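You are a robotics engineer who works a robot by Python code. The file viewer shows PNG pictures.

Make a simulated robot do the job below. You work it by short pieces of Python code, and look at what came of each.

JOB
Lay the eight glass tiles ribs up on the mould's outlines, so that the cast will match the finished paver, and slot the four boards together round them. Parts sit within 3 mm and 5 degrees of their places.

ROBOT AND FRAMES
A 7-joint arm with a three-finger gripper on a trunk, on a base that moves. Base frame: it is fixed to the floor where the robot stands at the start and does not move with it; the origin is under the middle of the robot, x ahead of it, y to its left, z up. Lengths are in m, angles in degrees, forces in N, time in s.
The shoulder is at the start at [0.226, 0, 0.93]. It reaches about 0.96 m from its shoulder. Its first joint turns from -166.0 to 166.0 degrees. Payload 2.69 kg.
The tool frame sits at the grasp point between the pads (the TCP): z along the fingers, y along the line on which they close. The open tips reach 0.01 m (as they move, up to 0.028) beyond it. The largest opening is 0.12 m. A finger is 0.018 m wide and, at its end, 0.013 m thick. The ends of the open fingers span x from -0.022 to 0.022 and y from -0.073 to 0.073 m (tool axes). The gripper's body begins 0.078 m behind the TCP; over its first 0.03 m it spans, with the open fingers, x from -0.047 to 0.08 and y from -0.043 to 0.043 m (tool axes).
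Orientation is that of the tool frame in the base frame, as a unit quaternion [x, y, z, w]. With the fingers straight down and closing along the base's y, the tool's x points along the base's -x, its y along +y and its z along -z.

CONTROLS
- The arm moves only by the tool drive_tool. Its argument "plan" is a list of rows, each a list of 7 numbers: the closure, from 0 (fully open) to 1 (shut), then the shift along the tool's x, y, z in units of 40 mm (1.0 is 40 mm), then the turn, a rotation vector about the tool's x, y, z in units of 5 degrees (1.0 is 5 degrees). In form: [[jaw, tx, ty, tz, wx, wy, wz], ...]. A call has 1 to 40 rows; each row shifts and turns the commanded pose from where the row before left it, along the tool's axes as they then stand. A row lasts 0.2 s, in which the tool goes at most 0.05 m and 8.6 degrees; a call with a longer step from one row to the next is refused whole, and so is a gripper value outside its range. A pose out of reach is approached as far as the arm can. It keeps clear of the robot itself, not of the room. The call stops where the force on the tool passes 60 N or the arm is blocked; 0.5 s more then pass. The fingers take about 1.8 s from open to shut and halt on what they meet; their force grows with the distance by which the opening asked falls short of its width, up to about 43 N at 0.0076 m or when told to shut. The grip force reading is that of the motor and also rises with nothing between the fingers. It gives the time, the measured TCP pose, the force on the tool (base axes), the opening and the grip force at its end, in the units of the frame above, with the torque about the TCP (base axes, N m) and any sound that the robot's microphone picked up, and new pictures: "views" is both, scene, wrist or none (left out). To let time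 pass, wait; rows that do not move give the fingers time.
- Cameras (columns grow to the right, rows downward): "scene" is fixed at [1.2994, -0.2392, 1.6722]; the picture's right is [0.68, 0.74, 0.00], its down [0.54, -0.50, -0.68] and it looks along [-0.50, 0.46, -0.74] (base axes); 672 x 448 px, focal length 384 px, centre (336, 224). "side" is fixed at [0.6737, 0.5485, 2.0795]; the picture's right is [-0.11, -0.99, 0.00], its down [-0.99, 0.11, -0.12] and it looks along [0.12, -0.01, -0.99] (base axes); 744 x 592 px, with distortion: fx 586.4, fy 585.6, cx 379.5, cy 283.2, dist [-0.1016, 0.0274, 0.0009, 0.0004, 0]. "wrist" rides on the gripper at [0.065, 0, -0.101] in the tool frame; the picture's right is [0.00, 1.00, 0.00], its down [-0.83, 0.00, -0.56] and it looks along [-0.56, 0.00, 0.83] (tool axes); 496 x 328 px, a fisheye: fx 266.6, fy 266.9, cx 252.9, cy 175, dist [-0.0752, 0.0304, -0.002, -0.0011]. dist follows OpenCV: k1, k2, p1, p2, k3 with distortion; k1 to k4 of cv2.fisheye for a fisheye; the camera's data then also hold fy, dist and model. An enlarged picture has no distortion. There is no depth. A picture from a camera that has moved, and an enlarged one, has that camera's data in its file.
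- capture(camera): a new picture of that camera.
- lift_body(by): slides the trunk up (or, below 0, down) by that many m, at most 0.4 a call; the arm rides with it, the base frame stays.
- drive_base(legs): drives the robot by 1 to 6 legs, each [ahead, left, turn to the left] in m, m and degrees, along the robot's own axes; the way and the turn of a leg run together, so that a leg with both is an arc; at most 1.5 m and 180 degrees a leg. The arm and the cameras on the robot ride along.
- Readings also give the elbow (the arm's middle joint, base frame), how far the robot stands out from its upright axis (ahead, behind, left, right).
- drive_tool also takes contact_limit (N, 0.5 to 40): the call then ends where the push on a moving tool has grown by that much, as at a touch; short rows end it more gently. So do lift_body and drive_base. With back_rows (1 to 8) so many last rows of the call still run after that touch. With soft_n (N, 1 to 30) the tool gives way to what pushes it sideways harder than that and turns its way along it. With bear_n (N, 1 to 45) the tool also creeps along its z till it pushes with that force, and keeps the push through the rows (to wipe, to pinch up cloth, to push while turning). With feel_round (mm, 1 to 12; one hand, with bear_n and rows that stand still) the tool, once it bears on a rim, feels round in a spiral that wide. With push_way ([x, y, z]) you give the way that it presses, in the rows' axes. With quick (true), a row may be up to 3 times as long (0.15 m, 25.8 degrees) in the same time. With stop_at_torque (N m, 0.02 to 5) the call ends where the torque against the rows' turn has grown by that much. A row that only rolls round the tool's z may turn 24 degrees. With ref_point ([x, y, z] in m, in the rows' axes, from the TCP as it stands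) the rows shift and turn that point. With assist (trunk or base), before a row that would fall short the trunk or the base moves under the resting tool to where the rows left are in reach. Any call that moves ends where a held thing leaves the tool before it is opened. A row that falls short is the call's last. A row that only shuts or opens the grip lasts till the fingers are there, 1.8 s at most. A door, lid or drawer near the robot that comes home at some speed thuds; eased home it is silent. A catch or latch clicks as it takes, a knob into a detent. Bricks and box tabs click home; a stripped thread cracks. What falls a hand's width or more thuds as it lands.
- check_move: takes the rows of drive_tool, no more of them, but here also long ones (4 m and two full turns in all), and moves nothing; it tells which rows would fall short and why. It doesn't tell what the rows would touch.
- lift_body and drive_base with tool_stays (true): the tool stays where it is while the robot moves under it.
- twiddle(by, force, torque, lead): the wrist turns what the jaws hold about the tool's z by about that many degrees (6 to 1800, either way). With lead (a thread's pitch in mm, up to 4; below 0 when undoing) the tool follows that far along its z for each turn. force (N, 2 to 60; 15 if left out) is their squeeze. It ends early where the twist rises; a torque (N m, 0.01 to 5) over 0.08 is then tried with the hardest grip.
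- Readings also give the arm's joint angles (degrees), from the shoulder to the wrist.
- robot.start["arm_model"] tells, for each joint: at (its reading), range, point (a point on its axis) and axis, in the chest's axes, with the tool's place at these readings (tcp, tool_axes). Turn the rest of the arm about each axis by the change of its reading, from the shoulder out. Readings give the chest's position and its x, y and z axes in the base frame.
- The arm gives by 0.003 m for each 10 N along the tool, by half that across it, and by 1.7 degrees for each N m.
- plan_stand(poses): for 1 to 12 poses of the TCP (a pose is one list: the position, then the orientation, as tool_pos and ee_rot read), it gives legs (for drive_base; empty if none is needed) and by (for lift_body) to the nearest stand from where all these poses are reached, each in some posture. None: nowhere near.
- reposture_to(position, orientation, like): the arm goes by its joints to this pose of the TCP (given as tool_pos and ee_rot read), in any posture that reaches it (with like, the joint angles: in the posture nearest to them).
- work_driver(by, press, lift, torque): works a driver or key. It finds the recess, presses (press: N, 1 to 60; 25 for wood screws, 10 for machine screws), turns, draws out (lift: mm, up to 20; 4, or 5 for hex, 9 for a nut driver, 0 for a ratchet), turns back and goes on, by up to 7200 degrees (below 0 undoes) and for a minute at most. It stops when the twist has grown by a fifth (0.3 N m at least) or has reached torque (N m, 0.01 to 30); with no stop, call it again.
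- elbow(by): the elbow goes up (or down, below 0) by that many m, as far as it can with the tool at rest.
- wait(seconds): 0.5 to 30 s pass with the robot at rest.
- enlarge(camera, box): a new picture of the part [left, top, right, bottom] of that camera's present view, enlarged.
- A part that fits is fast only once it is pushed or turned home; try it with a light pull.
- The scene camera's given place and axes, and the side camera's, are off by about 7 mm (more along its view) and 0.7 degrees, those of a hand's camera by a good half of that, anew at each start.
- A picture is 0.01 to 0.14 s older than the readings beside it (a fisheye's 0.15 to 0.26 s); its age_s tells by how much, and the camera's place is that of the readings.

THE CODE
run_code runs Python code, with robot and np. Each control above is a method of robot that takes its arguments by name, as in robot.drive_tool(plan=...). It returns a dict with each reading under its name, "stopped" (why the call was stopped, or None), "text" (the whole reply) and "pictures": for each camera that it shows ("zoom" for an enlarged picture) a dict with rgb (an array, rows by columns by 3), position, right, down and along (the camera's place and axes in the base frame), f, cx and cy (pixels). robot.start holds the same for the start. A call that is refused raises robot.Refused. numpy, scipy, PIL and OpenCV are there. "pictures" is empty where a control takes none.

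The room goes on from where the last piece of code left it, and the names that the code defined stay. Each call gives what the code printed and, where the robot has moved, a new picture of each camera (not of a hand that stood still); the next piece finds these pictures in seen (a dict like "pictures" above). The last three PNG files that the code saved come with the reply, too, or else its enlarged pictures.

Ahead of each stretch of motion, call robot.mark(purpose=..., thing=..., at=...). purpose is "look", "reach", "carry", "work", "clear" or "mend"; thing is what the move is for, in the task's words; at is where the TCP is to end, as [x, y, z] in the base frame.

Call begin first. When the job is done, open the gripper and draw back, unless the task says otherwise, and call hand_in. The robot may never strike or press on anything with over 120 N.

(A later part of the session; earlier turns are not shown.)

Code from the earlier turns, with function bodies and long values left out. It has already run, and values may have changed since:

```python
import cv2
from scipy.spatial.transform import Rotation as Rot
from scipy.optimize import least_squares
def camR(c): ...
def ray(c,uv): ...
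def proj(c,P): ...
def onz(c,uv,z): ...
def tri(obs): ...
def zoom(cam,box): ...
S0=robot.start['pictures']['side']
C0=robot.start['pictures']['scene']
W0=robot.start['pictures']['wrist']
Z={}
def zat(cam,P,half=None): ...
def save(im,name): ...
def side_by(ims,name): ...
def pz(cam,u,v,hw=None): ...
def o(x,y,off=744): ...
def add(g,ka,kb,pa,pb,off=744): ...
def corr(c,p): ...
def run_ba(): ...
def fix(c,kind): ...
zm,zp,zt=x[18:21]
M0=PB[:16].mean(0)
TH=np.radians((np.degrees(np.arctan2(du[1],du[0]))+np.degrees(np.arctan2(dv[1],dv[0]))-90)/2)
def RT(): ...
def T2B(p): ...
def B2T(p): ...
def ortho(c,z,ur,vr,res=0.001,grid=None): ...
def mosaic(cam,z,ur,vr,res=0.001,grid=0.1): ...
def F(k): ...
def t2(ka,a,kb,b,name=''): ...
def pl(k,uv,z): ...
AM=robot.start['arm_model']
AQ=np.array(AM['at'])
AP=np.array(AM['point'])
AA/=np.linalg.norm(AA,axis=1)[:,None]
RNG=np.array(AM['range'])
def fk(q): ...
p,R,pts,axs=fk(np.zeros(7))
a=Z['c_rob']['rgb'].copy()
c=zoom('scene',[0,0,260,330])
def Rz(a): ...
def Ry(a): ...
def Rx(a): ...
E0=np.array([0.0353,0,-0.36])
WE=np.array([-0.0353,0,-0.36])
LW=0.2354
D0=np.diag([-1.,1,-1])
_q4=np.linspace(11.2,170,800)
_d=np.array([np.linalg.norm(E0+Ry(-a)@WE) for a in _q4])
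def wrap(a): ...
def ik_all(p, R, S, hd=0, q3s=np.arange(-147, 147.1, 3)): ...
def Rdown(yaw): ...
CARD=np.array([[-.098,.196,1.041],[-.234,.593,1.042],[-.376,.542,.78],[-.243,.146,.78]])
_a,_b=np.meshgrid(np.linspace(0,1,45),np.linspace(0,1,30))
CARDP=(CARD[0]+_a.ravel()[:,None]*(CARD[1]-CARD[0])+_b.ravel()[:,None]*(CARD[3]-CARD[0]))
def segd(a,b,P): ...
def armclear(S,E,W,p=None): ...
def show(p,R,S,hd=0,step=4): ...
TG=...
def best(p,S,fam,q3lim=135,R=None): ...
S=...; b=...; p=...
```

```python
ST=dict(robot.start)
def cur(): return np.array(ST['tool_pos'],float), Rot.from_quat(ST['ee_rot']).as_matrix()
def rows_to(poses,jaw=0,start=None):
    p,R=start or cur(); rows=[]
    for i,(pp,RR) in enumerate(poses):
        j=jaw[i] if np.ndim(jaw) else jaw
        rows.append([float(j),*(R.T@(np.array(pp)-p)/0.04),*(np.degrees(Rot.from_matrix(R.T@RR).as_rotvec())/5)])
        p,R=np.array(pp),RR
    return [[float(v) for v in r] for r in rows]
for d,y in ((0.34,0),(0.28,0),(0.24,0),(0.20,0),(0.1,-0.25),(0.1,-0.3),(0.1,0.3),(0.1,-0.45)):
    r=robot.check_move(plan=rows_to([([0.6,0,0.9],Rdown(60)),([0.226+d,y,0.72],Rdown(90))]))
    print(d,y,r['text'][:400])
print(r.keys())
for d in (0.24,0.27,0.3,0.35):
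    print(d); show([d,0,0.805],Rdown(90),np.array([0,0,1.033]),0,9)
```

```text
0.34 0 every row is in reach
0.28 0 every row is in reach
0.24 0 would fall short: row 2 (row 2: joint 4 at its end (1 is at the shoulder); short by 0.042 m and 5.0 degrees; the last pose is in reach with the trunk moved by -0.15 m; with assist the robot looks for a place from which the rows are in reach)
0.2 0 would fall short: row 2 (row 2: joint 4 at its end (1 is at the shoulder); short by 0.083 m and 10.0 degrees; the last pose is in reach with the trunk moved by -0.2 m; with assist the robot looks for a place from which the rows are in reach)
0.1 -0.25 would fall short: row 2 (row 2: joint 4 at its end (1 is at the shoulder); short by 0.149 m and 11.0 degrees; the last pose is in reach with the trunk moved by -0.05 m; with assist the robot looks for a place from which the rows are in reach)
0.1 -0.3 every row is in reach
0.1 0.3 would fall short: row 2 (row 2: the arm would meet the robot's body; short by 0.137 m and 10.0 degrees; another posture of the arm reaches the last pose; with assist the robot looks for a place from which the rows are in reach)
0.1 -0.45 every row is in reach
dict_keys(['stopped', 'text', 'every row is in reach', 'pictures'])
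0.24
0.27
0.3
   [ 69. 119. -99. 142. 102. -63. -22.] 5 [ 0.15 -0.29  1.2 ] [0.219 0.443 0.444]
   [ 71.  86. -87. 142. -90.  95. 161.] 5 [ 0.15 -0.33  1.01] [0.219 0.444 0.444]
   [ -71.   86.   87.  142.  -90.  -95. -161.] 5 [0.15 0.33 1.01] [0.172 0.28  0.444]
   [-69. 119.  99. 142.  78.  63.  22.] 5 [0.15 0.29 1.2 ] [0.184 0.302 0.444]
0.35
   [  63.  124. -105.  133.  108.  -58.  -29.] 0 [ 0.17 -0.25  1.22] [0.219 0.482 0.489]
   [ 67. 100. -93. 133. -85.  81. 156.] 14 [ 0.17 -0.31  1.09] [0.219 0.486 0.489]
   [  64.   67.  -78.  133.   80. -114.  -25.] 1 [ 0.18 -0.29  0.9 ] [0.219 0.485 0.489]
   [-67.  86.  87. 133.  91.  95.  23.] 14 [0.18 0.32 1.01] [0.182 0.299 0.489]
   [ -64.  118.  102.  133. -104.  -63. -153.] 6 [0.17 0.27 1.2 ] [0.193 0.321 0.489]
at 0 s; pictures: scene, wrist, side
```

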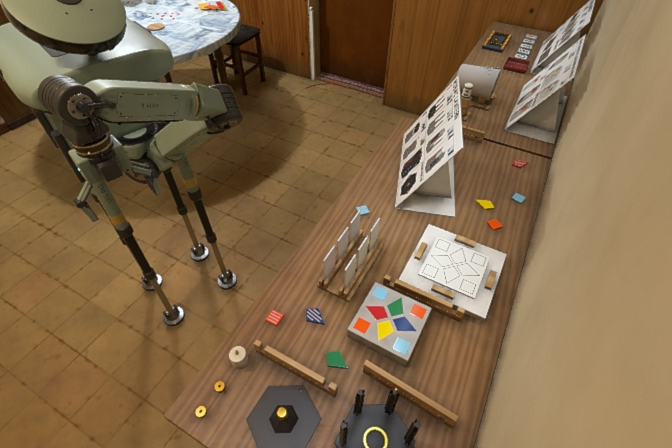

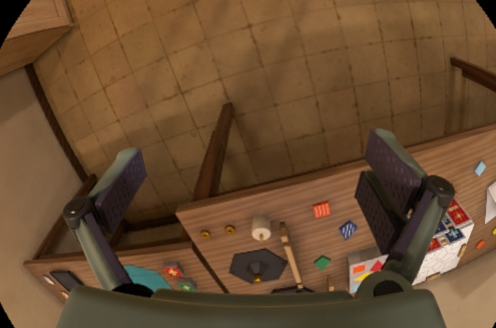

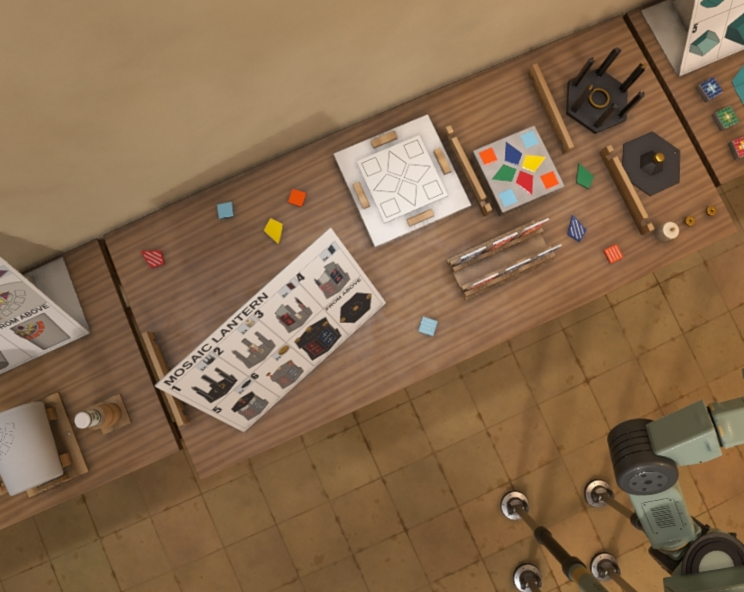

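```python
from scipy.ndimage import map_coordinates, gaussian_filter1d
from scipy.spatial import ConvexHull
def camT(c):
    d=dict(c); d['position']=B2T(c['position'])
    for k in ('right','down','along'): d[k]=np.array(c[k])@RT()
    return d
def samp(im,pts):
    sh=pts.shape[:-1]; p=pts.reshape(-1,2)
    return np.stack([map_coordinates(im[...,k].astype(float),[p[:,1]-0.5,p[:,0]-0.5],order=1,mode='nearest') for k in range(3)],-1).reshape(*sh,3)
def pattern(g):
    a,c,k0,k1,kw,k2=g; polys=[]
    for k in range(4):
        R=Rz(90*k)[:2,:2]
        polys.append(np.array([[c-a,c-a],[c+a,c-a],[c+a,c+a],[c-a,c+a]])@R.T)
        polys.append(np.array([[k0,0],[k1,-kw],[k2,0],[k1,kw]])@R.T)
    return polys
def edgepts(polys,n=7):
    P=[];D=[]
    for pl_ in polys:
        for i in range(len(pl_)):
            a,b=pl_[i],pl_[(i+1)%len(pl_)]
            for t in np.linspace(.18,.82,n): P.append(a+(b-a)*t); D.append((b-a)/np.linalg.norm(b-a))
    return np.array(P),np.array(D)
def find_lines(c,P,D,rad):
    uv=proj(c,P); t=proj(c,P+D*1e-4)-uv; t/=np.linalg.norm(t,axis=1)[:,None]; n=np.c_[-t[:,1],t[:,0]]
    s=np.arange(-rad-4,rad+4.01,.5); H,W=c['rgb'].shape[:2]
    pr=np.mean([samp(c['rgb'],uv[:,None]+n[:,None]*s[None,:,None]+t[:,None]*k).mean(-1) for k in (-1.5,0,1.5)],0)
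    g=gaussian_filter1d(pr,3.0,axis=1,order=2); g[:,:8]=-9; g[:,-8:]=-9
    i=g.argmax(1); ar=np.arange(len(i)); y0,y1,y2=g[ar,i-1],g[ar,i],g[ar,i+1]
    off=s[i]+0.5*np.clip(0.5*(y0-y2)/(y0-2*y1+y2-1e-9),-1,1)
    lo=np.minimum(pr[ar,np.clip(i-9,0,len(s)-1)],pr[ar,np.clip(i+9,0,len(s)-1)])
    ok=(uv[:,0]>rad+4)&(uv[:,0]<W-rad-4)&(uv[:,1]>rad+4)&(uv[:,1]<H-rad-4)&(lo-pr[ar,i]>18)&(lo>90)&(i>8)&(i<len(s)-9)
    return uv+n*off[:,None],n,ok
G=np.array([.01705,.0522,.0055,.0285,.023,.0703]); mp=np.array([0,0,0,zm])
views=[camT(F('s_mould')),camT(F('c_mould'))]
def mpts(g,mp):
    P,D=edgepts(pattern(g)); R=Rz(mp[2]); return np.c_[P,np.zeros(len(P))]@R.T+[mp[0],mp[1],mp[3]], np.c_[D,np.zeros(len(D))]@R.T
for it in range(3):
    P,D=mpts(G,mp); ob=[find_lines(c,P,D,6) for c in views]
    def res(y):
        P,_=mpts(y[:6],y[6:]); return np.concatenate([((proj(c,P)-q)*n).sum(1)[ok] for c,(q,n,ok) in zip(views,ob)])
    s=least_squares(res,np.r_[G,mp],loss='soft_l1',x_scale=[.001]*8+[1,.001]); G,mp=s.x[:6],s.x[6:]
print(G*1000,mp,len(s.fun),s.fun.std())
COL={'red':(165,35,40),'blue':(42,55,100),'green':(45,110,62),'yellow':(200,160,10),'orange':(215,70,10),'lb':(115,165,185)}
def chroma(a): a=np.array(a,float)+6; return a/a.sum(-1,keepdims=True)
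def prism(poly,h): return np.r_[np.c_[poly,np.full(len(poly),-h/2)],np.c_[poly,np.full(len(poly),h/2)]]
def sil(c,V,n=9):
    uv=proj(c,V); hv=ConvexHull(uv).vertices; out=[]
    for i,j in zip(hv,np.roll(hv,-1)):
        L=np.linalg.norm(V[i]-V[j])
        for t in (np.linspace(.12,.88,n) if L>0.012 else [.5]): out.append((i,j,t))
    return out
def find_sil(c,V,col,rad,n=9):
    e=sil(c,V,n); I=np.array([a[0] for a in e]);J=np.array([a[1] for a in e]);T=np.array([a[2] for a in e])[:,None]
    P=V[I]*(1-T)+V[J]*T; uv=proj(c,P); t=proj(c,P+(V[J]-V[I])*1e-3)-uv; t/=np.linalg.norm(t,axis=1)[:,None]; nn=np.c_[t[:,1],-t[:,0]]
    s=np.arange(-rad-3,rad+3.01,.5); H,W=c['rgb'].shape[:2]
    pr=chroma(np.mean([samp(c['rgb'],uv[:,None]+nn[:,None]*s[None,:,None]+t[:,None]*k) for k in (-1.5,0,1.5)],0))
    d=np.linalg.norm(pr-chroma(COL[col]),axis=-1)
    dd=np.minimum.accumulate(d[:,::-1],axis=1)[:,::-1]
    g=gaussian_filter1d(dd,2.0,axis=1,order=1); g[:,:5]=0; g[:,-5:]=0
    i=g.argmax(1); ar=np.arange(len(i)); i=np.clip(i,1,len(s)-2); y0,y1,y2=g[ar,i-1],g[ar,i],g[ar,i+1]
    off=s[i]+0.5*np.clip(0.5*(y0-y2)/(y0-2*y1+y2-1e-12),-1,1)
    ok=(uv[:,0]>rad+3)&(uv[:,0]<W-rad-3)&(uv[:,1]>rad+3)&(uv[:,1]<H-rad-3)&(y1>0.006)&(i>5)&(i<len(s)-6)&(dd[:,0]<0.13)
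    return I,J,T,uv+nn*off[:,None],nn,ok
def shape(kind,a):
    if kind=='sq': return np.array([[-1,-1],[1,-1],[1,1],[-1,1.]])*a[0]
    w,L=a[0],a[1]; cx=(w+L)/3
    return np.array([[0,0],[w,-w],[L,0],[w,w]])-[cx,0]
KIND={'red':'k','blue':'k','green':'k','yellow':'k','orange':'sq','lb':'sq'}
SH={'sq':[.0164],'k':[.0227,.0635]}; TK=0.0065; ZT=0.778
def verts(col,p,a=None,h=None,zt_=None):
    h=h or TK; return prism(shape(KIND[col],a if a is not None else SH[KIND[col]]),h)@Rz(p[2]).T+[p[0],p[1],(zt_ or ZT)+h/2]
TILES={'yellow':('yellow',[.0116,.3095,185.],['s_far','c_far']),'lb2':('lb',[.0998,.396,-12.],['s_far','c_far']),'orange2':('orange',[.061,.234,42.],['s_far']),
 'red':('red',[.0595,.584,39.],['s_red','c_far']),'green':('green',[-.161,-.390,-4.],['s_near','c_near','s_b3']),'blue':('blue',[-.2635,-.317,-12.],['s_near','c_near']),
 'orange1':('orange',[-.348,-.373,0.],['s_near','c_near']),'lb1':('lb',[-.326,.082,48.],['s_lb','c_lb'])}
TP={k:np.array(v[1]) for k,v in TILES.items()}; names=list(TILES); CV={k:camT(F(k)) for k in Z if k[0] in 'sc'}
for it,rad in enumerate((14,8,5,4)):
    ob={(n,k):find_sil(CV[k],verts(TILES[n][0],TP[n]),TILES[n][0],rad) for n in names for k in TILES[n][2]}
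    def res(y):
        r=[]
        for (n,k),(I,J,T,q,nn,ok) in ob.items():
            col=TILES[n][0]; i=names.index(n); V=verts(col,y[5+3*i:8+3*i],y[:1] if KIND[col]=='sq' else y[1:3],y[3],y[4])
            r.append(((proj(CV[k],V[I]*(1-T)+V[J]*T)-q)*nn).sum(1)[ok])
        return np.concatenate(r)
    s=least_squares(res,np.r_[SH['sq'],SH['k'],TK,ZT,np.concatenate([TP[n] for n in names])],loss='cauchy',f_scale=rad/5,x_scale=[.001]*5+[.001,.001,1]*8)
    y=s.x; SH={'sq':y[:1],'k':y[1:3]}; TK,ZT=y[3:5]; TP={n:y[5+3*i:8+3*i] for i,n in enumerate(names)}
print(SH,TK,ZT,len(s.fun),np.median(abs(s.fun)))
for n in names: print(n,TP[n])
def draw_prism(im,c,V,col=(0,255,0)):
    n=len(V)//2
    for i in range(n):
        for a,b in ((i,(i+1)%n),(n+i,n+(i+1)%n),(i,n+i)):
            pts=proj(c,V[a]+(V[b]-V[a])*np.linspace(0,1,6)[:,None])-0.5
            cv2.polylines(im,[np.round(pts*16).astype(np.int32)],False,col,1,cv2.LINE_AA,4)
ims=[]
for k in ('s_far','s_near'):
    im=CV[k]['rgb'].copy()
    for n in names:
        if k in TILES[n][2]: draw_prism(im,CV[k],verts(TILES[n][0],TP[n]))
    ims.append(im)
side_by(ims,'a.png')
```

```text
[17.0595 52.1887  5.0278 28.0891 23.104  70.3017] [-0.      0.      0.0269  0.8032] 448 0.2276733036984759
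{'sq': array([0.0169]), 'k': array([0.0227, 0.0641])} 0.00625273555667514 0.7784607761603767 582 0.2942694894778396
yellow [  0.0121   0.3105 174.9015]
lb2 [  0.1001   0.3962 -12.6708]
orange2 [ 0.06    0.2341 48.8468]
red [ 0.0645  0.5883 39.4131]
green [-0.1596 -0.3927 -5.7503]
blue [ -0.2636  -0.3195 -11.2734]
orange1 [-0.3484 -0.3735  1.2754]
lb1 [-0.3267  0.0823 48.4   ]
at 0 s; pictures: a.png
```

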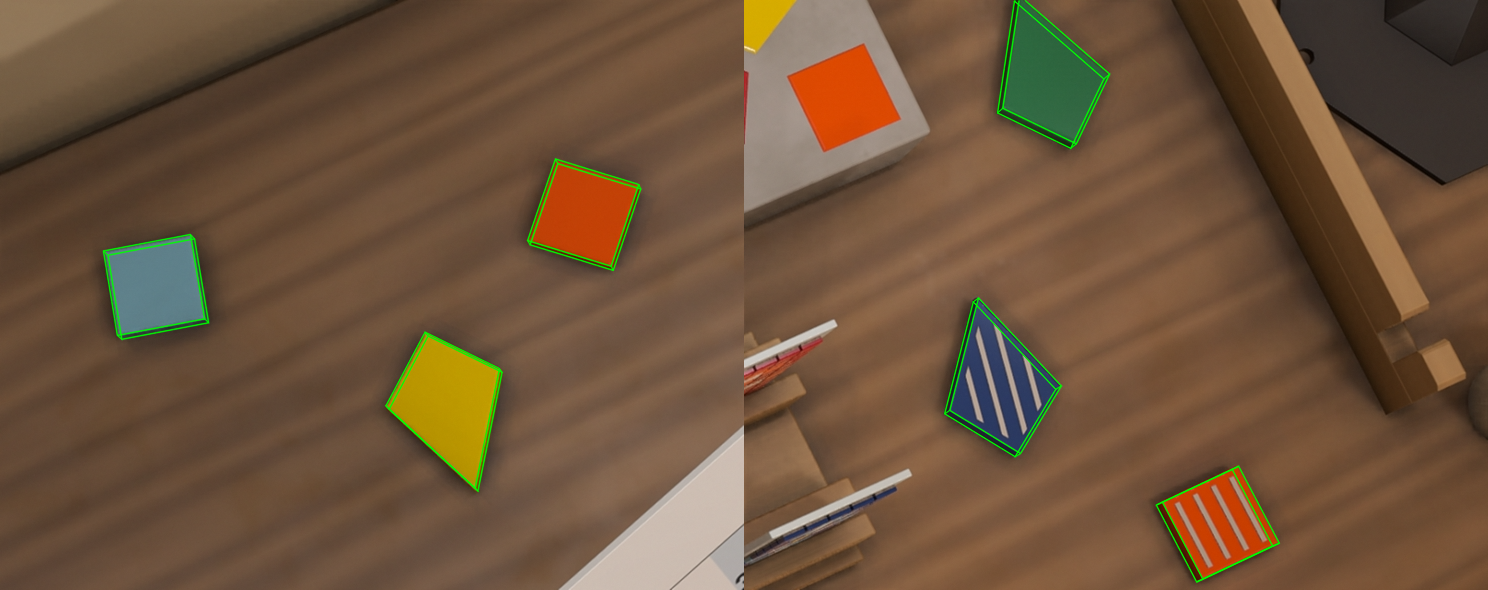

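```python
SH={'sq':np.array([.017]),'k':np.array([.0229,.0647])}; TK=0.006; ZT=0.7785
pT,RTool=cur()
def to_tool(c,p,R):
    d=dict(c); d['position']=R.T@(c['position']-p)
    for k in ('right','down','along'): d[k]=R.T@c[k]
    return d
wt=to_tool(W0,pT,RTool); print({k:wt[k] for k in ('position','right','down','along')})
Z['w_fl2']=zoom('wrist',[95,140,165,230]); Z['w_fr2']=zoom('wrist',[350,120,440,260])
def fingers(w,zt_):
    out=[]
    for x0,x1,sg in ((-.009,.009,-1),(.004,.022,1),(-.022,-.004,1)):
        poly=np.array([[x0,sg*w/2],[x1,sg*w/2],[x1,sg*(w/2+.013)],[x0,sg*(w/2+.013)]])
        out.append(prism(poly,.04)+[0,0,zt_-.02])
    return out
ims=[]
for k in ('w_fl2','w_fr2'):
    c=to_tool(Z[k],pT,RTool); im=c['rgb'].copy()
    for V in fingers(.12,.01): draw_prism(im,c,V)
    ims.append(cv2.resize(im,None,fx=1.5,fy=1.5,interpolation=cv2.INTER_CUBIC))
side_by(ims,'a.png')
```

```text
{'position': array([ 0.0637,  0.0013, -0.102 ]), 'right': array([ 0.0007,  1.    , -0.0008]), 'down': array([-0.8312,  0.0002, -0.5559]), 'along': array([-0.5559,  0.0011,  0.8312])}
at 0 s; pictures: a.png
```

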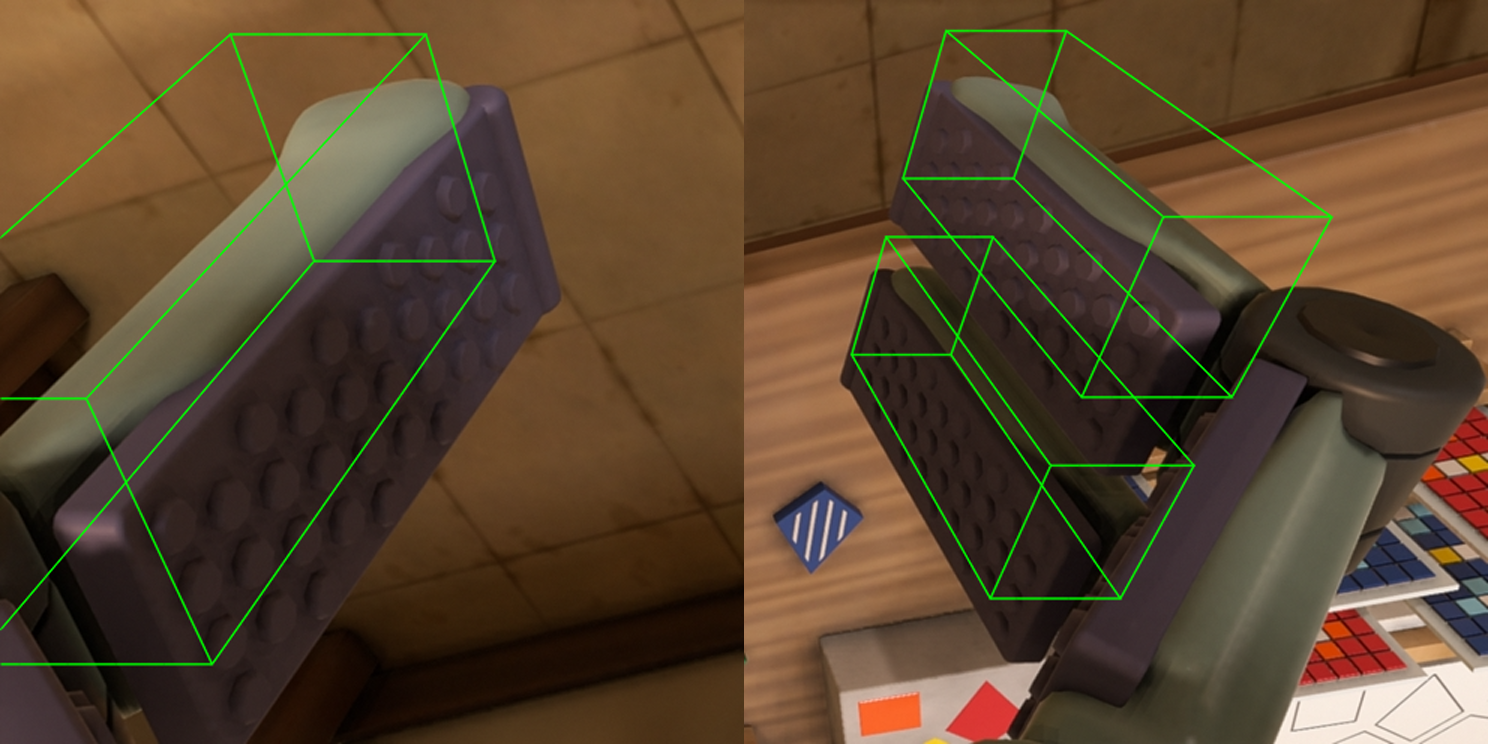

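```python
WN={'position':np.array([0.065,0,-0.101]),'right':np.array([0,1.,0]),'down':np.array([-0.8316,0,-0.5554]),'along':np.array([-0.5554,0,0.8316])}
def wcam(pic,he):
    d=dict(pic); d.update(WN); return corr(d,he)
FO=[('w_fl2',(505,88),(.009,-.06,.01)),('w_fl2',(563,301),(-.009,-.06,.01)),('w_fr2',(192,78),(.022,.06,.01)),('w_fr2',(146,219),(.004,.06,.01)),('w_fr2',(128,268),(-.004,.06,.01)),('w_fr2',(94,383),(-.022,.06,.01))]
def res(he):
    r=[(proj(wcam(Z[k],he),P)[0]-np.array(uv)/1.5)/Z[k]['f']*0.14/0.0005 for k,uv,P in FO]
    return np.r_[np.ravel(r),he[:3]/.004,he[3:]/np.radians(.3)]
s=least_squares(res,np.zeros(6),x_scale=.001); HE=s.x; print(HE[:3]*1000,np.degrees(HE[3:]),s.fun)
LOG=[]
def upd(r,show=True):
    global ST
    ST=dict(r); LOG.append({k:v for k,v in r.items() if k!='pictures'})
    if show:
        p,R=curT(); 
        print('stop:',r.get('stopped'),'| t',r.get('clock'),'| T',np.round(p*1000,1),'yaw %.1f'%yawof(R),'z-axis',np.round(R[:,2],3),'| F',r.get('contact_force'),'w',r.get('gripper_width'),r.get('finger_force'))
        print('   q',r.get('joint angles'),'elbow',np.round(B2T(r['elbow']),3),'shoulder',np.round(shoulder(),3),'clear',np.round(armclear(shoulder(),B2T(r['elbow']),p-LW*R[:,2],p),3), {k:v for k,v in r.items() if 'sound' in k or 'heard' in k})
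    return r
def curT(): p,R=cur(); return B2T(p),RT().T@R
def yawof(R): return np.degrees(np.arctan2(-R[0,1],R[1,1]))
def shoulder(): return B2T(np.array(ST['chest position'])+0.1*np.array(ST['chest axes'][0]))
def mark(purpose,thing,atT): robot.mark(purpose=purpose,thing=thing,at=[float(v) for v in T2B(atT)])
print(B2T([0,0,0]), T2B([-.895,-.05,0]))
mark('reach','green glass tile',[-.16,-.393,.805])
r=upd(robot.lift_body(by=0.1))
r=upd(robot.drive_base(legs=[[0.24,0.11,17.0]])); print(r['text'])
```

```text
[ 5.4859 -0.4638 -5.0744] [ 0.1864  0.0058 -0.3873] [-0.3058  0.4725 -0.23    0.2079 -1.2319  0.4064  0.2133 -0.8702  0.709   0.4714  1.0526 -0.8398  1.3715 -0.1159 -1.2686  0.6213  0.0194 -1.291 ]
[-1.1579 -0.1201  0.    ] [0.2308 0.144  0.    ]
stop: None | t 1.8 | T [-669.  -423.  1185.7] yaw -17.0 z-axis [-0.002 -0.001 -1.   ] | F [0.4, -0.3, 0.7] w 0.1202 0.1
   q [-38.9, 123.7, 53.8, 96.4, 47.8, 115.1, 101.3] elbow [-0.661 -0.109  1.247] shoulder [-0.941 -0.187  1.031] clear [0.657 0.657 0.853] {}
stop: None | t 3.9 | T [-343.2 -194.7 1186.4] yaw -0.1 z-axis [-0.002 -0.002 -1.   ] | F [0.9, -0.7, -0.5] w 0.1202 0.1
   q [-38.8, 123.8, 53.8, 96.3, 47.8, 115.2, 101.3] elbow [-0.43   0.109  1.249] shoulder [-0.674 -0.049  1.03 ] clear [0.4   0.4   0.514] {}
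clock: 3.9
tool_pos: [0.8008, 0.1672, 1.1864]
ee_rot: [-0.147, 0.989, -0.001, -0.001]
contact_force: [0.9, -0.7, -0.5]
ft_torque: [0.0, -0.02, 0.0]
gripper_width: 0.1202
finger_force: 0.1
joint angles: [-38.8, 123.8, 53.8, 96.3, 47.8, 115.2, 101.3]
elbow: [0.6291, 0.4321, 1.2487]
trunk travel left (down, up): [-0.607, 0.006]
robot x, y, heading: [0.228, 0.148, 17.0]
stands out: [0.603, 0.306, 0.306, 0.306]
chest position: [0.3466, 0.1806, 1.0296]
chest axes: [[0.9566, 0.2916, -0.0003], [-0.2916, 0.9566, -0.0001], [0.0002, 0.0002, 1.0]]
at 4 s; pictures: scene, wrist, side
```

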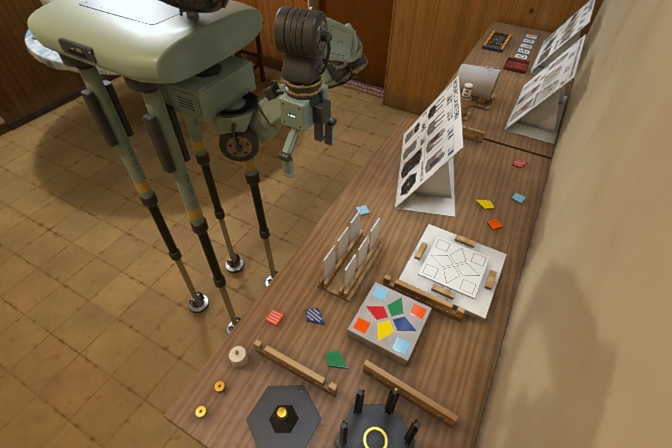

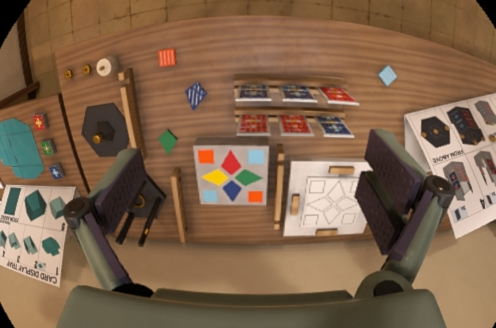

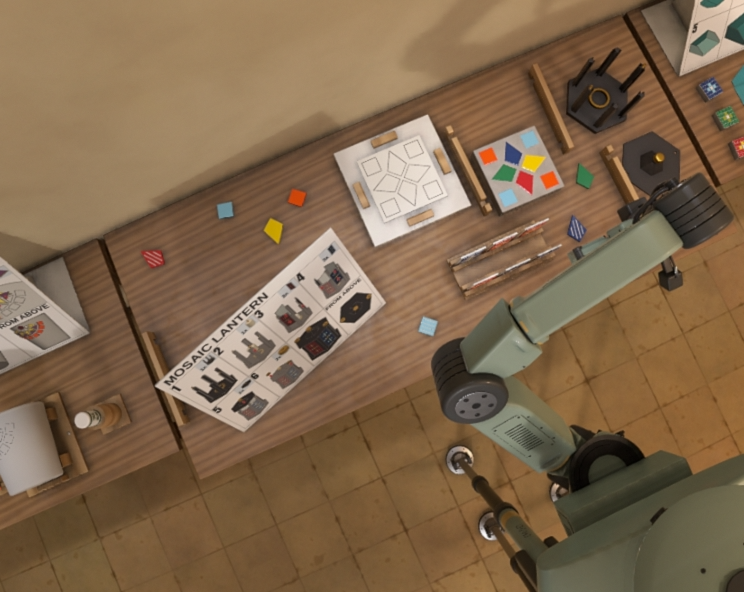

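```python
def wT(pic,pose=None,he=None):
    p,R=pose or curT(); c=wcam(pic,HE if he is None else he); d=dict(c)
    d['position']=p+R@c['position']
    for k in ('right','down','along'): d[k]=R@c[k]
    return d
def wzoom(P,size,pose=None):
    # enlargement of the wrist view round table-frame point P
    c=wT(W0,pose); u,v=proj(c,P)[0]; d=np.linalg.norm(np.array(P)-c['position']); h=max(size/d*266/2,28)
    b=[max(u-h,0),max(v-h,0),min(u+h,496),min(v+h,328)]
    return zoom('wrist',[round(t) for t in b])
WV=[]
def rec(pics,tag):
    WV.append({'tag':tag,'pose':curT(),'pics':pics,'st':{k:v for k,v in ST.items() if k!='pictures'}}); return WV[-1]
pics={'mould':wzoom([0,0,zm],.2),'green':wzoom([-.16,-.393,.78],.1),'blue':wzoom([-.264,-.32,.78],.1),'orange1':wzoom([-.348,-.373,.78],.1),'lb1':wzoom([-.327,.082,.78],.1)}
rec(pics,'G0')
ims=[]
for k,pic in pics.items():
    c=wT(pic); im=pic['rgb'].copy()
    if k=='mould':
        for pl_ in pattern(G): draw_prism(im,c,prism(pl_,0)+[0,0,zm])
    else: draw_prism(im,c,verts(TILES[k][0],TP[k]))
    ims.append(im)
side_by(ims[:3],'a.png'); side_by(ims[3:],'b.png')
print(to_tool(pics['mould'],*cur())['position'])
a=zoom('side',[420,160,744,430]); b=zoom('scene',[200,0,400,200]); 
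def armdraw(im,c):
    p,R=curT(); S=shoulder(); E=B2T(ST['elbow']); W=p-LW*R[:,2]
    for A in (S,E,W,p):
        u,v=proj(c,A)[0]; d=(A-c['position'])@c['along']; cv2.circle(im,(int(u),int(v)),int(c['f']*0.05/d),(0,255,0),1); cv2.circle(im,(int(u),int(v)),2,(255,0,0),-1)
ia=a['rgb'].copy(); ib=b['rgb'].copy(); armdraw(ia,camT(fix(a,'s'))); armdraw(ib,camT(fix(b,'c'))); side_by([ia,ib],'c.png')
```

```text
[ 0.0654 -0.0015 -0.1014]
at 4 s; pictures: a.png, b.png, c.png
```

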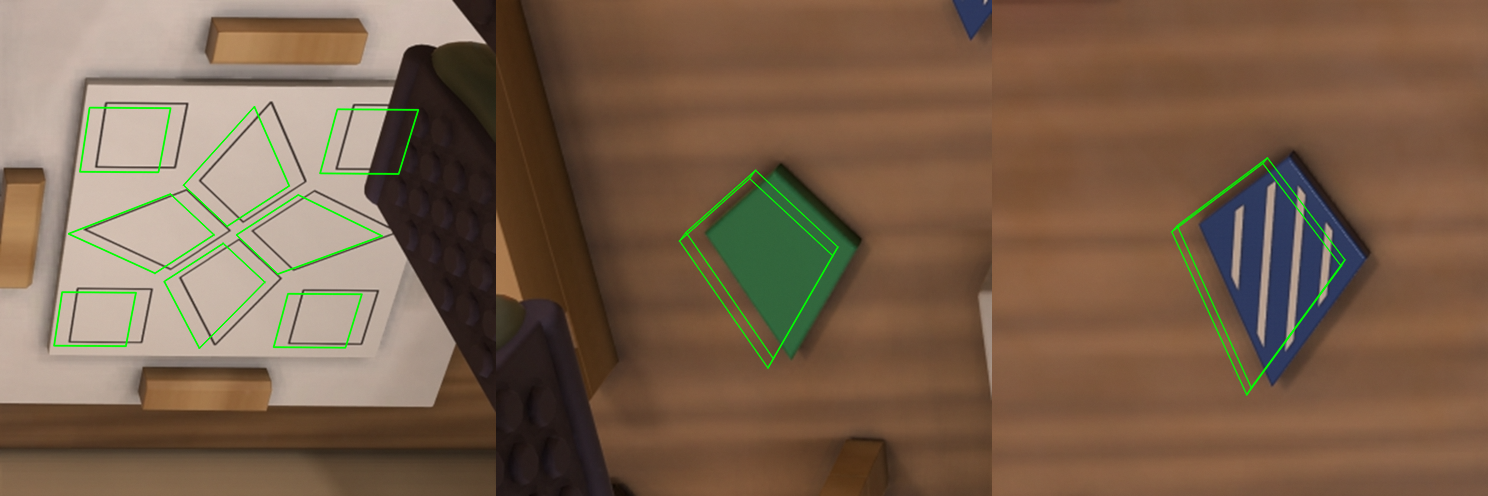

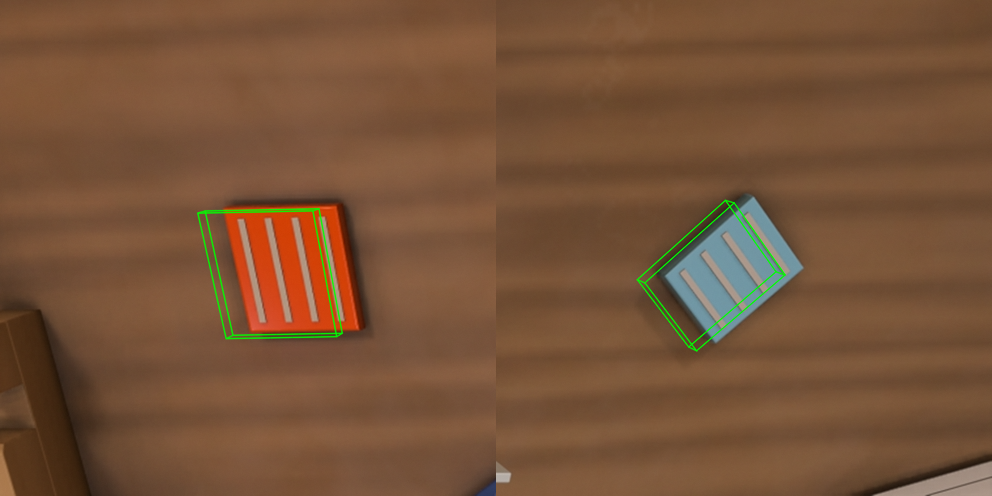

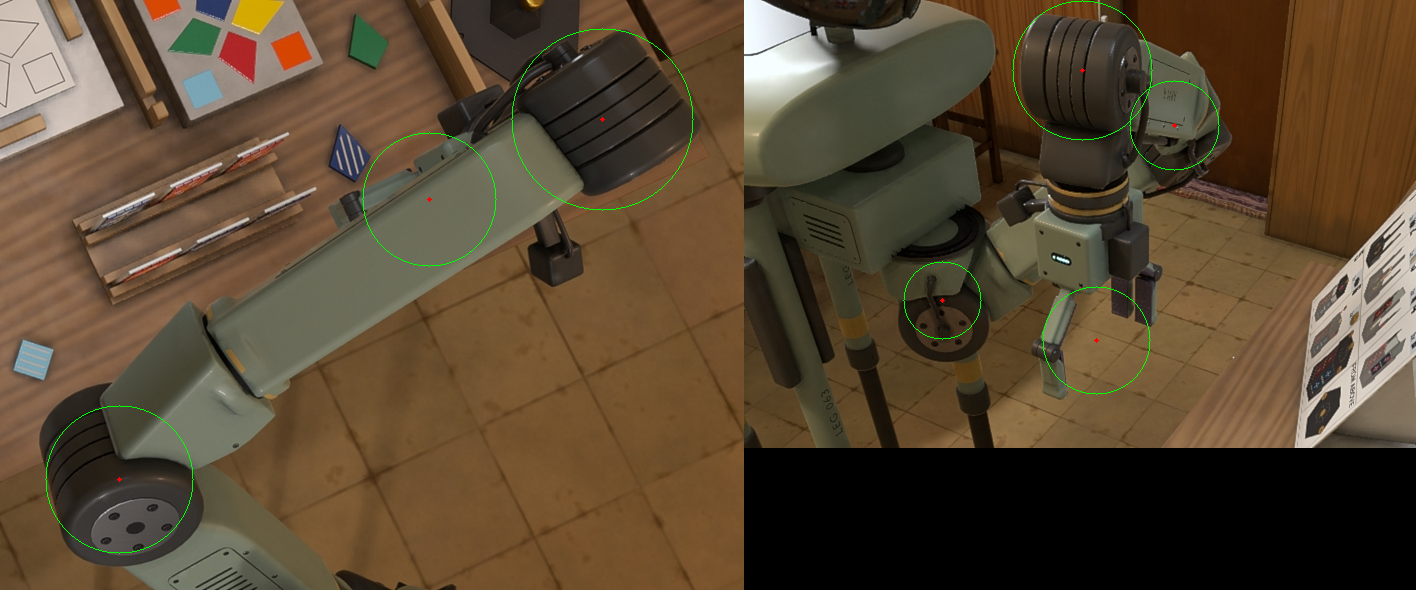

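```python
M00=M0.copy(); TH0=TH
def fixT(pic,kind):
    c=fix(pic,kind); R=Rot.from_euler('z',TH0).as_matrix(); d=dict(c)
    d['position']=(c['position']-[M00[0],M00[1],0])@R
    for k in ('right','down','along'): d[k]=np.array(c[k])@R
    return d
DZ=0.0
def T2B(p): return np.array(p,float)@RT().T+[M0[0],M0[1],DZ]
def B2T(p): return (np.array(p,float)-[M0[0],M0[1],DZ])@RT()
def zat(cam,P,hw=None):
    c=fixT({'side':S0,'scene':C0}[cam],'s' if cam=='side' else 'c'); u,v=proj(c,P)[0]
    return fixT(pz(cam,u,v,hw),'s' if cam=='side' else 'c')
def pose_from_cam(pic):
    Rc=camR(pic).T; Rn=camR(WN).T; R=Rot.from_matrix(Rc@np.linalg.inv(Rn)).as_matrix()
    return pic['position']-R@WN['position'],R
def shifted(pose,d): return pose[0]+d[:3], Rot.from_rotvec(d[3:]).as_matrix()@pose[1]
def locate(pics,pose,d0=np.zeros(6),rads=(14,7,4),tiles=None,prior=(0.01,0.3),mould_ok=None):
    # pose of the tool in the map from the wrist pictures of known things
    d=np.array(d0,float)
    for rad in rads:
        ob=[]
        for k,pic in pics.items():
            c=wT(pic,shifted(pose,d))
            if k.startswith('mould'):
                P,D=mpts(G,[0,0,0,zm]); q,n,ok=find_lines(c,P,D,rad)
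                if mould_ok is not None: ok&=mould_ok(c,P)
            elif k in TP:
                V=verts(TILES[k][0],TP[k]); I,J,T,q,n,ok=find_sil(c,V,TILES[k][0],rad); P=V[I]*(1-T)+V[J]*T
            else: continue
            ob.append((pic,P[ok],q[ok],n[ok]))
        def res(d):
            return np.r_[np.concatenate([((proj(wT(pic,shifted(pose,d)),P)-q)*n).sum(1) for pic,P,q,n in ob]),d[:3]/prior[0],d[3:]/np.radians(prior[1])]
        s=least_squares(res,d,loss='cauchy',f_scale=max(rad/5,1),x_scale=.001); d=s.x
    return d,ob,s
d,ob,s=locate(pics,curT(),[0.002,-0.007,0,0,0,0])
print(d[:3]*1000,np.degrees(d[3:]),len(s.fun),np.median(abs(s.fun)))
print(pose_from_cam(pics['mould'])[0],cur()[0],pose_from_cam(W0)[0],robot.start['tool_pos'])
WV[0]['ob']=ob; WV[0]['poseB']=cur(); WV[0]['poseC']=pose_from_cam(pics['mould'])
S=shoulder()
for p,y in (([-.16,-.393,.805],-34.5),([-.42,-.345,.805],-28.7)):
    print(p); sol=[s_ for s_ in ik_all(p,Rdown(y+30),S) if s_[0][2]>0 and s_[0][5]>0]
    for q,m,E in sol[::3]: print(np.round(q+[0,0,0,0,0,0,30]),np.round(E,2))
```

```text
[ 2.2237 -4.6251  2.335 ] [-0.2679  0.1129 -0.1171] 351 0.16937769485046886
[0.8009 0.1661 1.187 ] [0.8008 0.1672 1.1864] [ 0.5555 -0.1459  1.0888] [0.5541, -0.1473, 1.0878]
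[-0.16, -0.393, 0.805]
[  5.  67.  54.  74. 125. 114. 151.] [-0.34 -0.11  0.91]
[  1.  72.  63.  74. 116. 109. 148.] [-0.33 -0.09  0.94]
[ -1.  78.  72.  74. 107. 103. 146.] [-0.32 -0.08  0.97]
[ -3.  85.  81.  74.  98.  97. 144.] [-0.31 -0.07  1.  ]
[ -3.  91.  90.  74.  89.  90. 144.] [-0.31 -0.06  1.04]
[ -3.  98.  99.  74.  80.  84. 144.] [-0.32 -0.07  1.07]
[ -1. 104. 108.  74.  71.  77. 146.] [-0.32 -0.08  1.11]
[  1. 110. 117.  74.  62.  72. 149.] [-0.33 -0.09  1.14]
[  5. 115. 126.  74.  53.  67. 152.] [-0.34 -0.11  1.16]
[  9. 119. 135.  74.  44.  63. 156.] [-0.35 -0.12  1.18]
[ 13. 122. 144.  74.  35.  60. 160.] [-0.37 -0.14  1.2 ]
[-0.42, -0.345, 0.805]
[-11.  71.  78. 126.  99. 110.  98.] [-0.33 -0.02  0.92]
[-13.  88.  87. 126.  90.  94.  96.] [-0.32  0.    1.02]
[-13. 105.  96. 126.  81.  76.  98.] [-0.33 -0.    1.12]
[-10. 120. 105. 126.  72.  62. 101.] [-0.36 -0.03  1.2 ]
at 4 s; pictures: none, as the robot has not moved
```

```python
from scipy.spatial.transform import Slerp
SC=1.0
def T2B(p): return (np.array(p,float)-[0,0,zm])*SC@RT().T+[M0[0],M0[1],zm+DZ]
def B2T(p): return (np.array(p,float)-[M0[0],M0[1],zm+DZ])@RT()/SC+[0,0,zm]
def calib(verbose=True):
    global HE,M0,TH,DZ,SC
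    vs=[v for v in WV if 'ob' in v]
    def res(y):
        he=y[:6]; R=Rz(np.degrees(TH0+y[9])); r=[]
        for i,v in enumerate(vs):
            pose=shifted(v['poseC'],y[11+6*i:17+6*i])
            for pic,P,q,n in v['ob']:
                if len(P)==0: continue
                PB_=(P-[0,0,zm])*(1+y[10])@R.T+[M00[0]+y[6],M00[1]+y[7],zm+y[8]]
                c=wT(pic,pose,he); dist=np.linalg.norm(PB_-c['position'],axis=1)
                e=((proj(c,PB_)-q)*n).sum(1)/pic['f']*dist
                r.append(np.clip(e,-.02,.02)/(0.00035*np.sqrt(len(P)/8)))
            r.append(y[11+6*i:14+6*i]/0.0005); r.append(y[14+6*i:17+6*i]/np.radians(.06))
        for k,uv,P in FO: r.append((proj(wcam(Z[k],he),P)[0]-np.array(uv)/1.5)/Z[k]['f']*0.14/0.0005)
        return np.concatenate(r+[he[:3]/.004,he[3:]/np.radians(.3),y[6:9]/.008,[y[9]/np.radians(.5),y[10]/.005]])
    y0=np.r_[HE,M0-M00,DZ,TH-TH0,SC-1,np.zeros(6*len(vs))]
    s=least_squares(res,y0,loss='soft_l1',x_scale=.001); y=s.x
    HE=y[:6]; M0=M00+y[6:8]; DZ=y[8]; TH=TH0+y[9]; SC=1+y[10]
    if verbose:
        print('HE',HE[:3]*1000,np.degrees(HE[3:]),'map',y[6:9]*1000,np.degrees(y[9]),SC)
        for i,v in enumerate(vs): print('  ',v['tag'],np.round(y[11+6*i:14+6*i]*1000,2),np.round(np.degrees(y[14+6*i:17+6*i]),2),'read-cam',np.round((v['poseB'][0]-v['poseC'][0])*1000,1))
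calib()
POSE=None
def refresh():
    global POSE
    POSE=pose_from_cam(robot.capture(camera='wrist')['pictures']['wrist'])
def cur(): return POSE
_upd0=upd
def upd(r,show=True):
    global ST,POSE
    if 'wrist' in r.get('pictures',{}): POSE=pose_from_cam(r['pictures']['wrist'])
    else: refresh()
    return _upd0(r,show)
refresh()
def J(w): return float(np.clip(1-w/0.12,0,1))
JAW=0.0
def make_path(keys,v=0.04,w=7.5,blend=0.05,ramp=2.0,nmin=1):
    # keys: (pos,R or yaw[,jaw]) in the table frame; corners rounded; even pace with eased ends
    p0,R0=curT(); P=[p0];Rs=[R0];Js=[JAW];Bl=[0]
    for k in keys:
        R=k[1] if np.ndim(k[1])==2 else Rdown(k[1])
        P.append(np.array(k[0],float));Rs.append(R);Js.append(k[2] if len(k)>2 and k[2] is not None else Js[-1]);Bl.append(k[3] if len(k)>3 else blend)
    P=np.array(P); n=len(P)-1; sl=Slerp(np.arange(n+1),Rot.from_matrix(np.array(Rs)))
    t=np.linspace(0,n,n*200+1); pos=np.stack([np.interp(t,np.arange(n+1),P[:,i]) for i in range(3)],1)
    L=np.linalg.norm(np.diff(P,axis=0),axis=1)+1e-9
    for i in range(1,n):
        fa=min(Bl[i]/L[i-1],.5); fb=min(Bl[i]/L[i],.5)
        if Bl[i]<=0: continue
        m=(t>=i-fa)&(t<=i+fb); s=np.where(t[m]<i,.5*(t[m]-i+fa)/fa,.5+.5*(t[m]-i)/fb)[:,None]
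        A=P[i]+(P[i-1]-P[i])*fa; B=P[i]+(P[i+1]-P[i])*fb; pos[m]=(1-s)**2*A+2*s*(1-s)*P[i]+s**2*B
    rot=sl(t); dth=np.degrees((rot[:-1].inv()*rot[1:]).magnitude()); dp=np.linalg.norm(np.diff(pos,axis=0),axis=1)
    c=np.r_[0,np.cumsum(np.maximum(dp/v,dth/w)+1e-9)]; C=c[-1]
    N=max(int(np.ceil(C+min(ramp,C))),nmin); rp=min(ramp+.5,N/2)
    sp=np.minimum(1,np.minimum(np.arange(N)+.75,N-np.arange(N)-.25)/(rp+.25)); cc=np.cumsum(sp)/sp.sum()*C
    tt=np.clip(np.interp(cc,c,t),0,n); pp=np.stack([np.interp(tt,t,pos[:,i]) for i in range(3)],1)
    return list(zip(pp,sl(tt).as_matrix())), np.interp(tt,np.arange(n+1),Js)
def rowsT(poses,jaws): return rows_to([(T2B(p),RT()@R) for p,R in poses],jaws)
def go(keys,dry=False,hold=0,kw={},**a):
    global JAW
    poses,jaws=make_path(keys,**a); rows=rowsT(poses,jaws)+[[float(jaws[-1]),0,0,0,0,0,0]]*hold
    if len(rows)>40: raise Exception('too many rows %d'%len(rows))
    ck=robot.check_move(plan=rows)['text']
    if dry or 'every row' not in ck: print(len(rows),'rows;',ck); return None
    r=robot.drive_tool(plan=rows,**kw); JAW=float(jaws[-1]); upd(r)
    p,R=curT(); print('   %d rows, err'%len(rows),np.round((p-poses[-1][0])*1000,1),np.round(np.degrees(Rot.from_matrix(R@poses[-1][1].T).as_rotvec()),2))
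    return r
KA=np.degrees(np.arctan2(SH['k'][0],SH['k'][1]-SH['k'][0]))
def kite_grip(p,side,shift=0.0):
    # pair flat on the long edge (side +1: left), single finger on the far corner. gives TCP xy, yaw, width
    V=shape('k',SH['k']); A=V[3] if side>0 else V[1]; B=V[1] if side>0 else V[3]; d=(V[2]-A)/np.linalg.norm(V[2]-A)
    foot=A+d*((B-A)@d); c=(foot+B)/2+d*shift; n=(foot-B); wd=np.linalg.norm(n)
    return p[:2]+Rz(p[2])[:2,:2]@c, p[2]+np.degrees(np.arctan2(n[1],n[0]))-90, wd
xy,yaw,wd=kite_grip(TP['green'],1); print(xy,yaw,wd,KA)
mark('reach','green glass tile',[*xy,ZT+.026])
r=go([([xy[0]-.02,xy[1]+.02,.98],yaw*.9,J(.06)),([*xy,ZT+.027+.04],yaw,J(.054))],blend=0.1)
```

```text
HE [ 5.0644  0.499  -5.4672] [ 0.4813  0.2348 -0.2194] map [-4.7065  3.9107 -1.1532] 0.21783885298550754 0.999396227916405
   G0 [ 0.02 -0.01  0.  ] [-0.01  0.01 -0.  ] read-cam [-0.1  1.1 -0.6]
[-0.1568 -0.3983] -34.46624882149315 0.04016715296941289 28.715994304594005
stop: None | t 7.4 | T [-159.4 -400.8  848.1] yaw -34.5 z-axis [-0.003 -0.004 -1.   ] | F [0.9, 0.6, 0.1] w 0.0549 0.6
   q [-2.6, 95.7, 89.8, 73.0, 84.3, 91.8, 144.0] elbow [-0.311 -0.072  1.065] shoulder [-0.67  -0.052  1.031] clear [0.319 0.319 0.567] {}
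   14 rows, err [-2.6 -2.6  2.6] [-0.24  0.17  0.01]
at 7 s; pictures: scene, wrist, side
```

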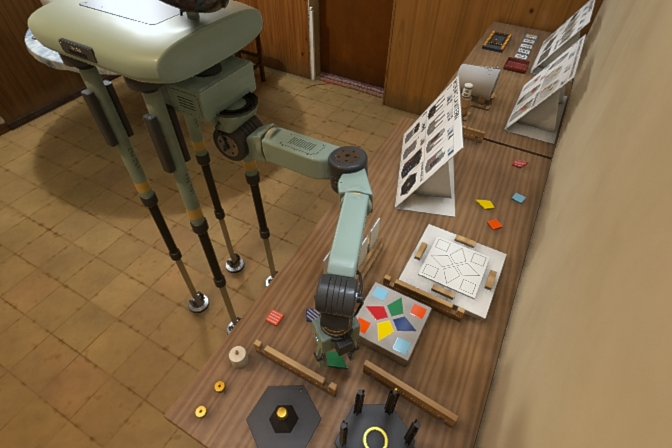

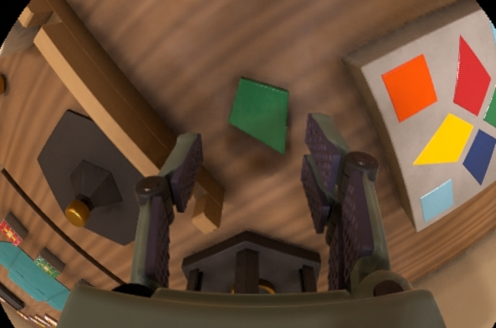

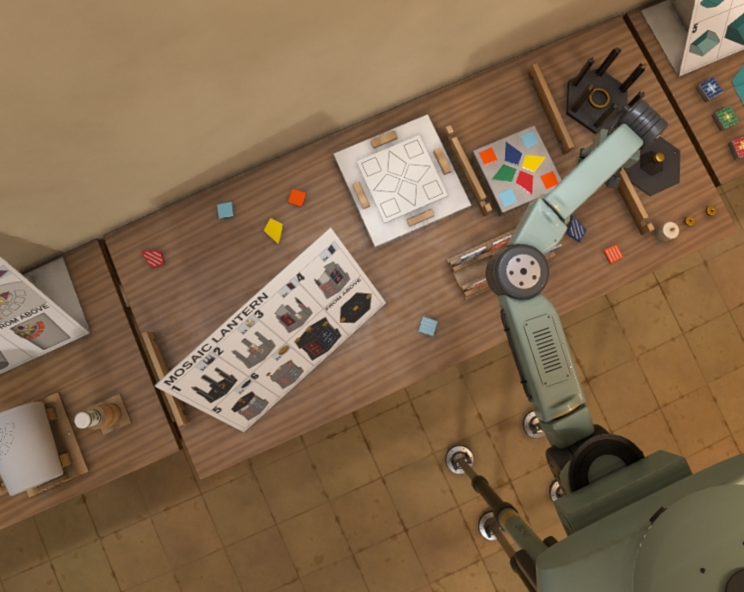

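```python
def snap(keys,tag,extra={}):
    pics={}
    for k in keys:
        if k=='mould': pics[k]=wzoom([0,0,zm],.2)
        else: pics[k]=wzoom([*TP[k][:2],ZT+.003],.09)
    pics.update(extra); v=rec(pics,tag); v['poseB']=(np.array(ST['tool_pos']),Rot.from_quat(ST['ee_rot']).as_matrix()); v['poseC']=POSE
    return v
v=snap(['green'],'G1')
d,ob,s=locate(v['pics'],curT(),rads=(25,12,6,4),prior=(0.01,0.1)); v['ob']=ob
print(d[:3]*1000,np.degrees(d[3:]),len(s.fun),np.median(abs(s.fun)))
pic=v['pics']['green']; im=pic['rgb'].copy(); draw_prism(im,wT(pic),verts('green',TP['green']),(255,0,0)); draw_prism(im,wT(pic,shifted(curT(),d)),verts('green',TP['green']))
Z['w_g1l']=zoom('wrist',[150,120,220,220]); Z['w_g1r']=zoom('wrist',[285,105,365,245])
ims=[im]
for k in ('w_g1l','w_g1r'):
    c=wcam(Z[k],HE); i2=c['rgb'].copy()
    for V in fingers(.0549,.025): draw_prism(i2,c,V)
    ims.append(i2)
side_by(ims,'a.png'); side_by([Z['w_g1l']['rgb'],Z['w_g1r']['rgb']],'b.png')
print(v['poseB'][0]-POSE[0], np.degrees(Rot.from_matrix(v['poseB'][1]@POSE[1].T).as_rotvec()))
def fkB(st):
    p,R,_,_=fk(np.array(st['joint angles'])); C=np.array(st['chest axes']).T; return C@p+st['chest position'],C@R
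for v_ in WV: 
    p,R=fkB(v_['st']); print('fk-cam',(p-v_['poseC'][0])*1000,np.degrees(Rot.from_matrix(R@v_['poseC'][1].T).as_rotvec()))
```

```text
[ 2.9082 -0.3206 -2.5399] [-0.0013  0.0023  0.0073] 35 0.07129506511102379
[-0.0011  0.0002 -0.0024] [-0.0271  0.1843 -0.3954]
fk-cam [-0.9794 -0.4531 -0.3056] [-0.0507  0.0494 -0.2553]
fk-cam [-0.747  -0.6335 -1.8466] [ 0.0578  0.1195 -0.3447]
at 7 s; pictures: a.png, b.png
```

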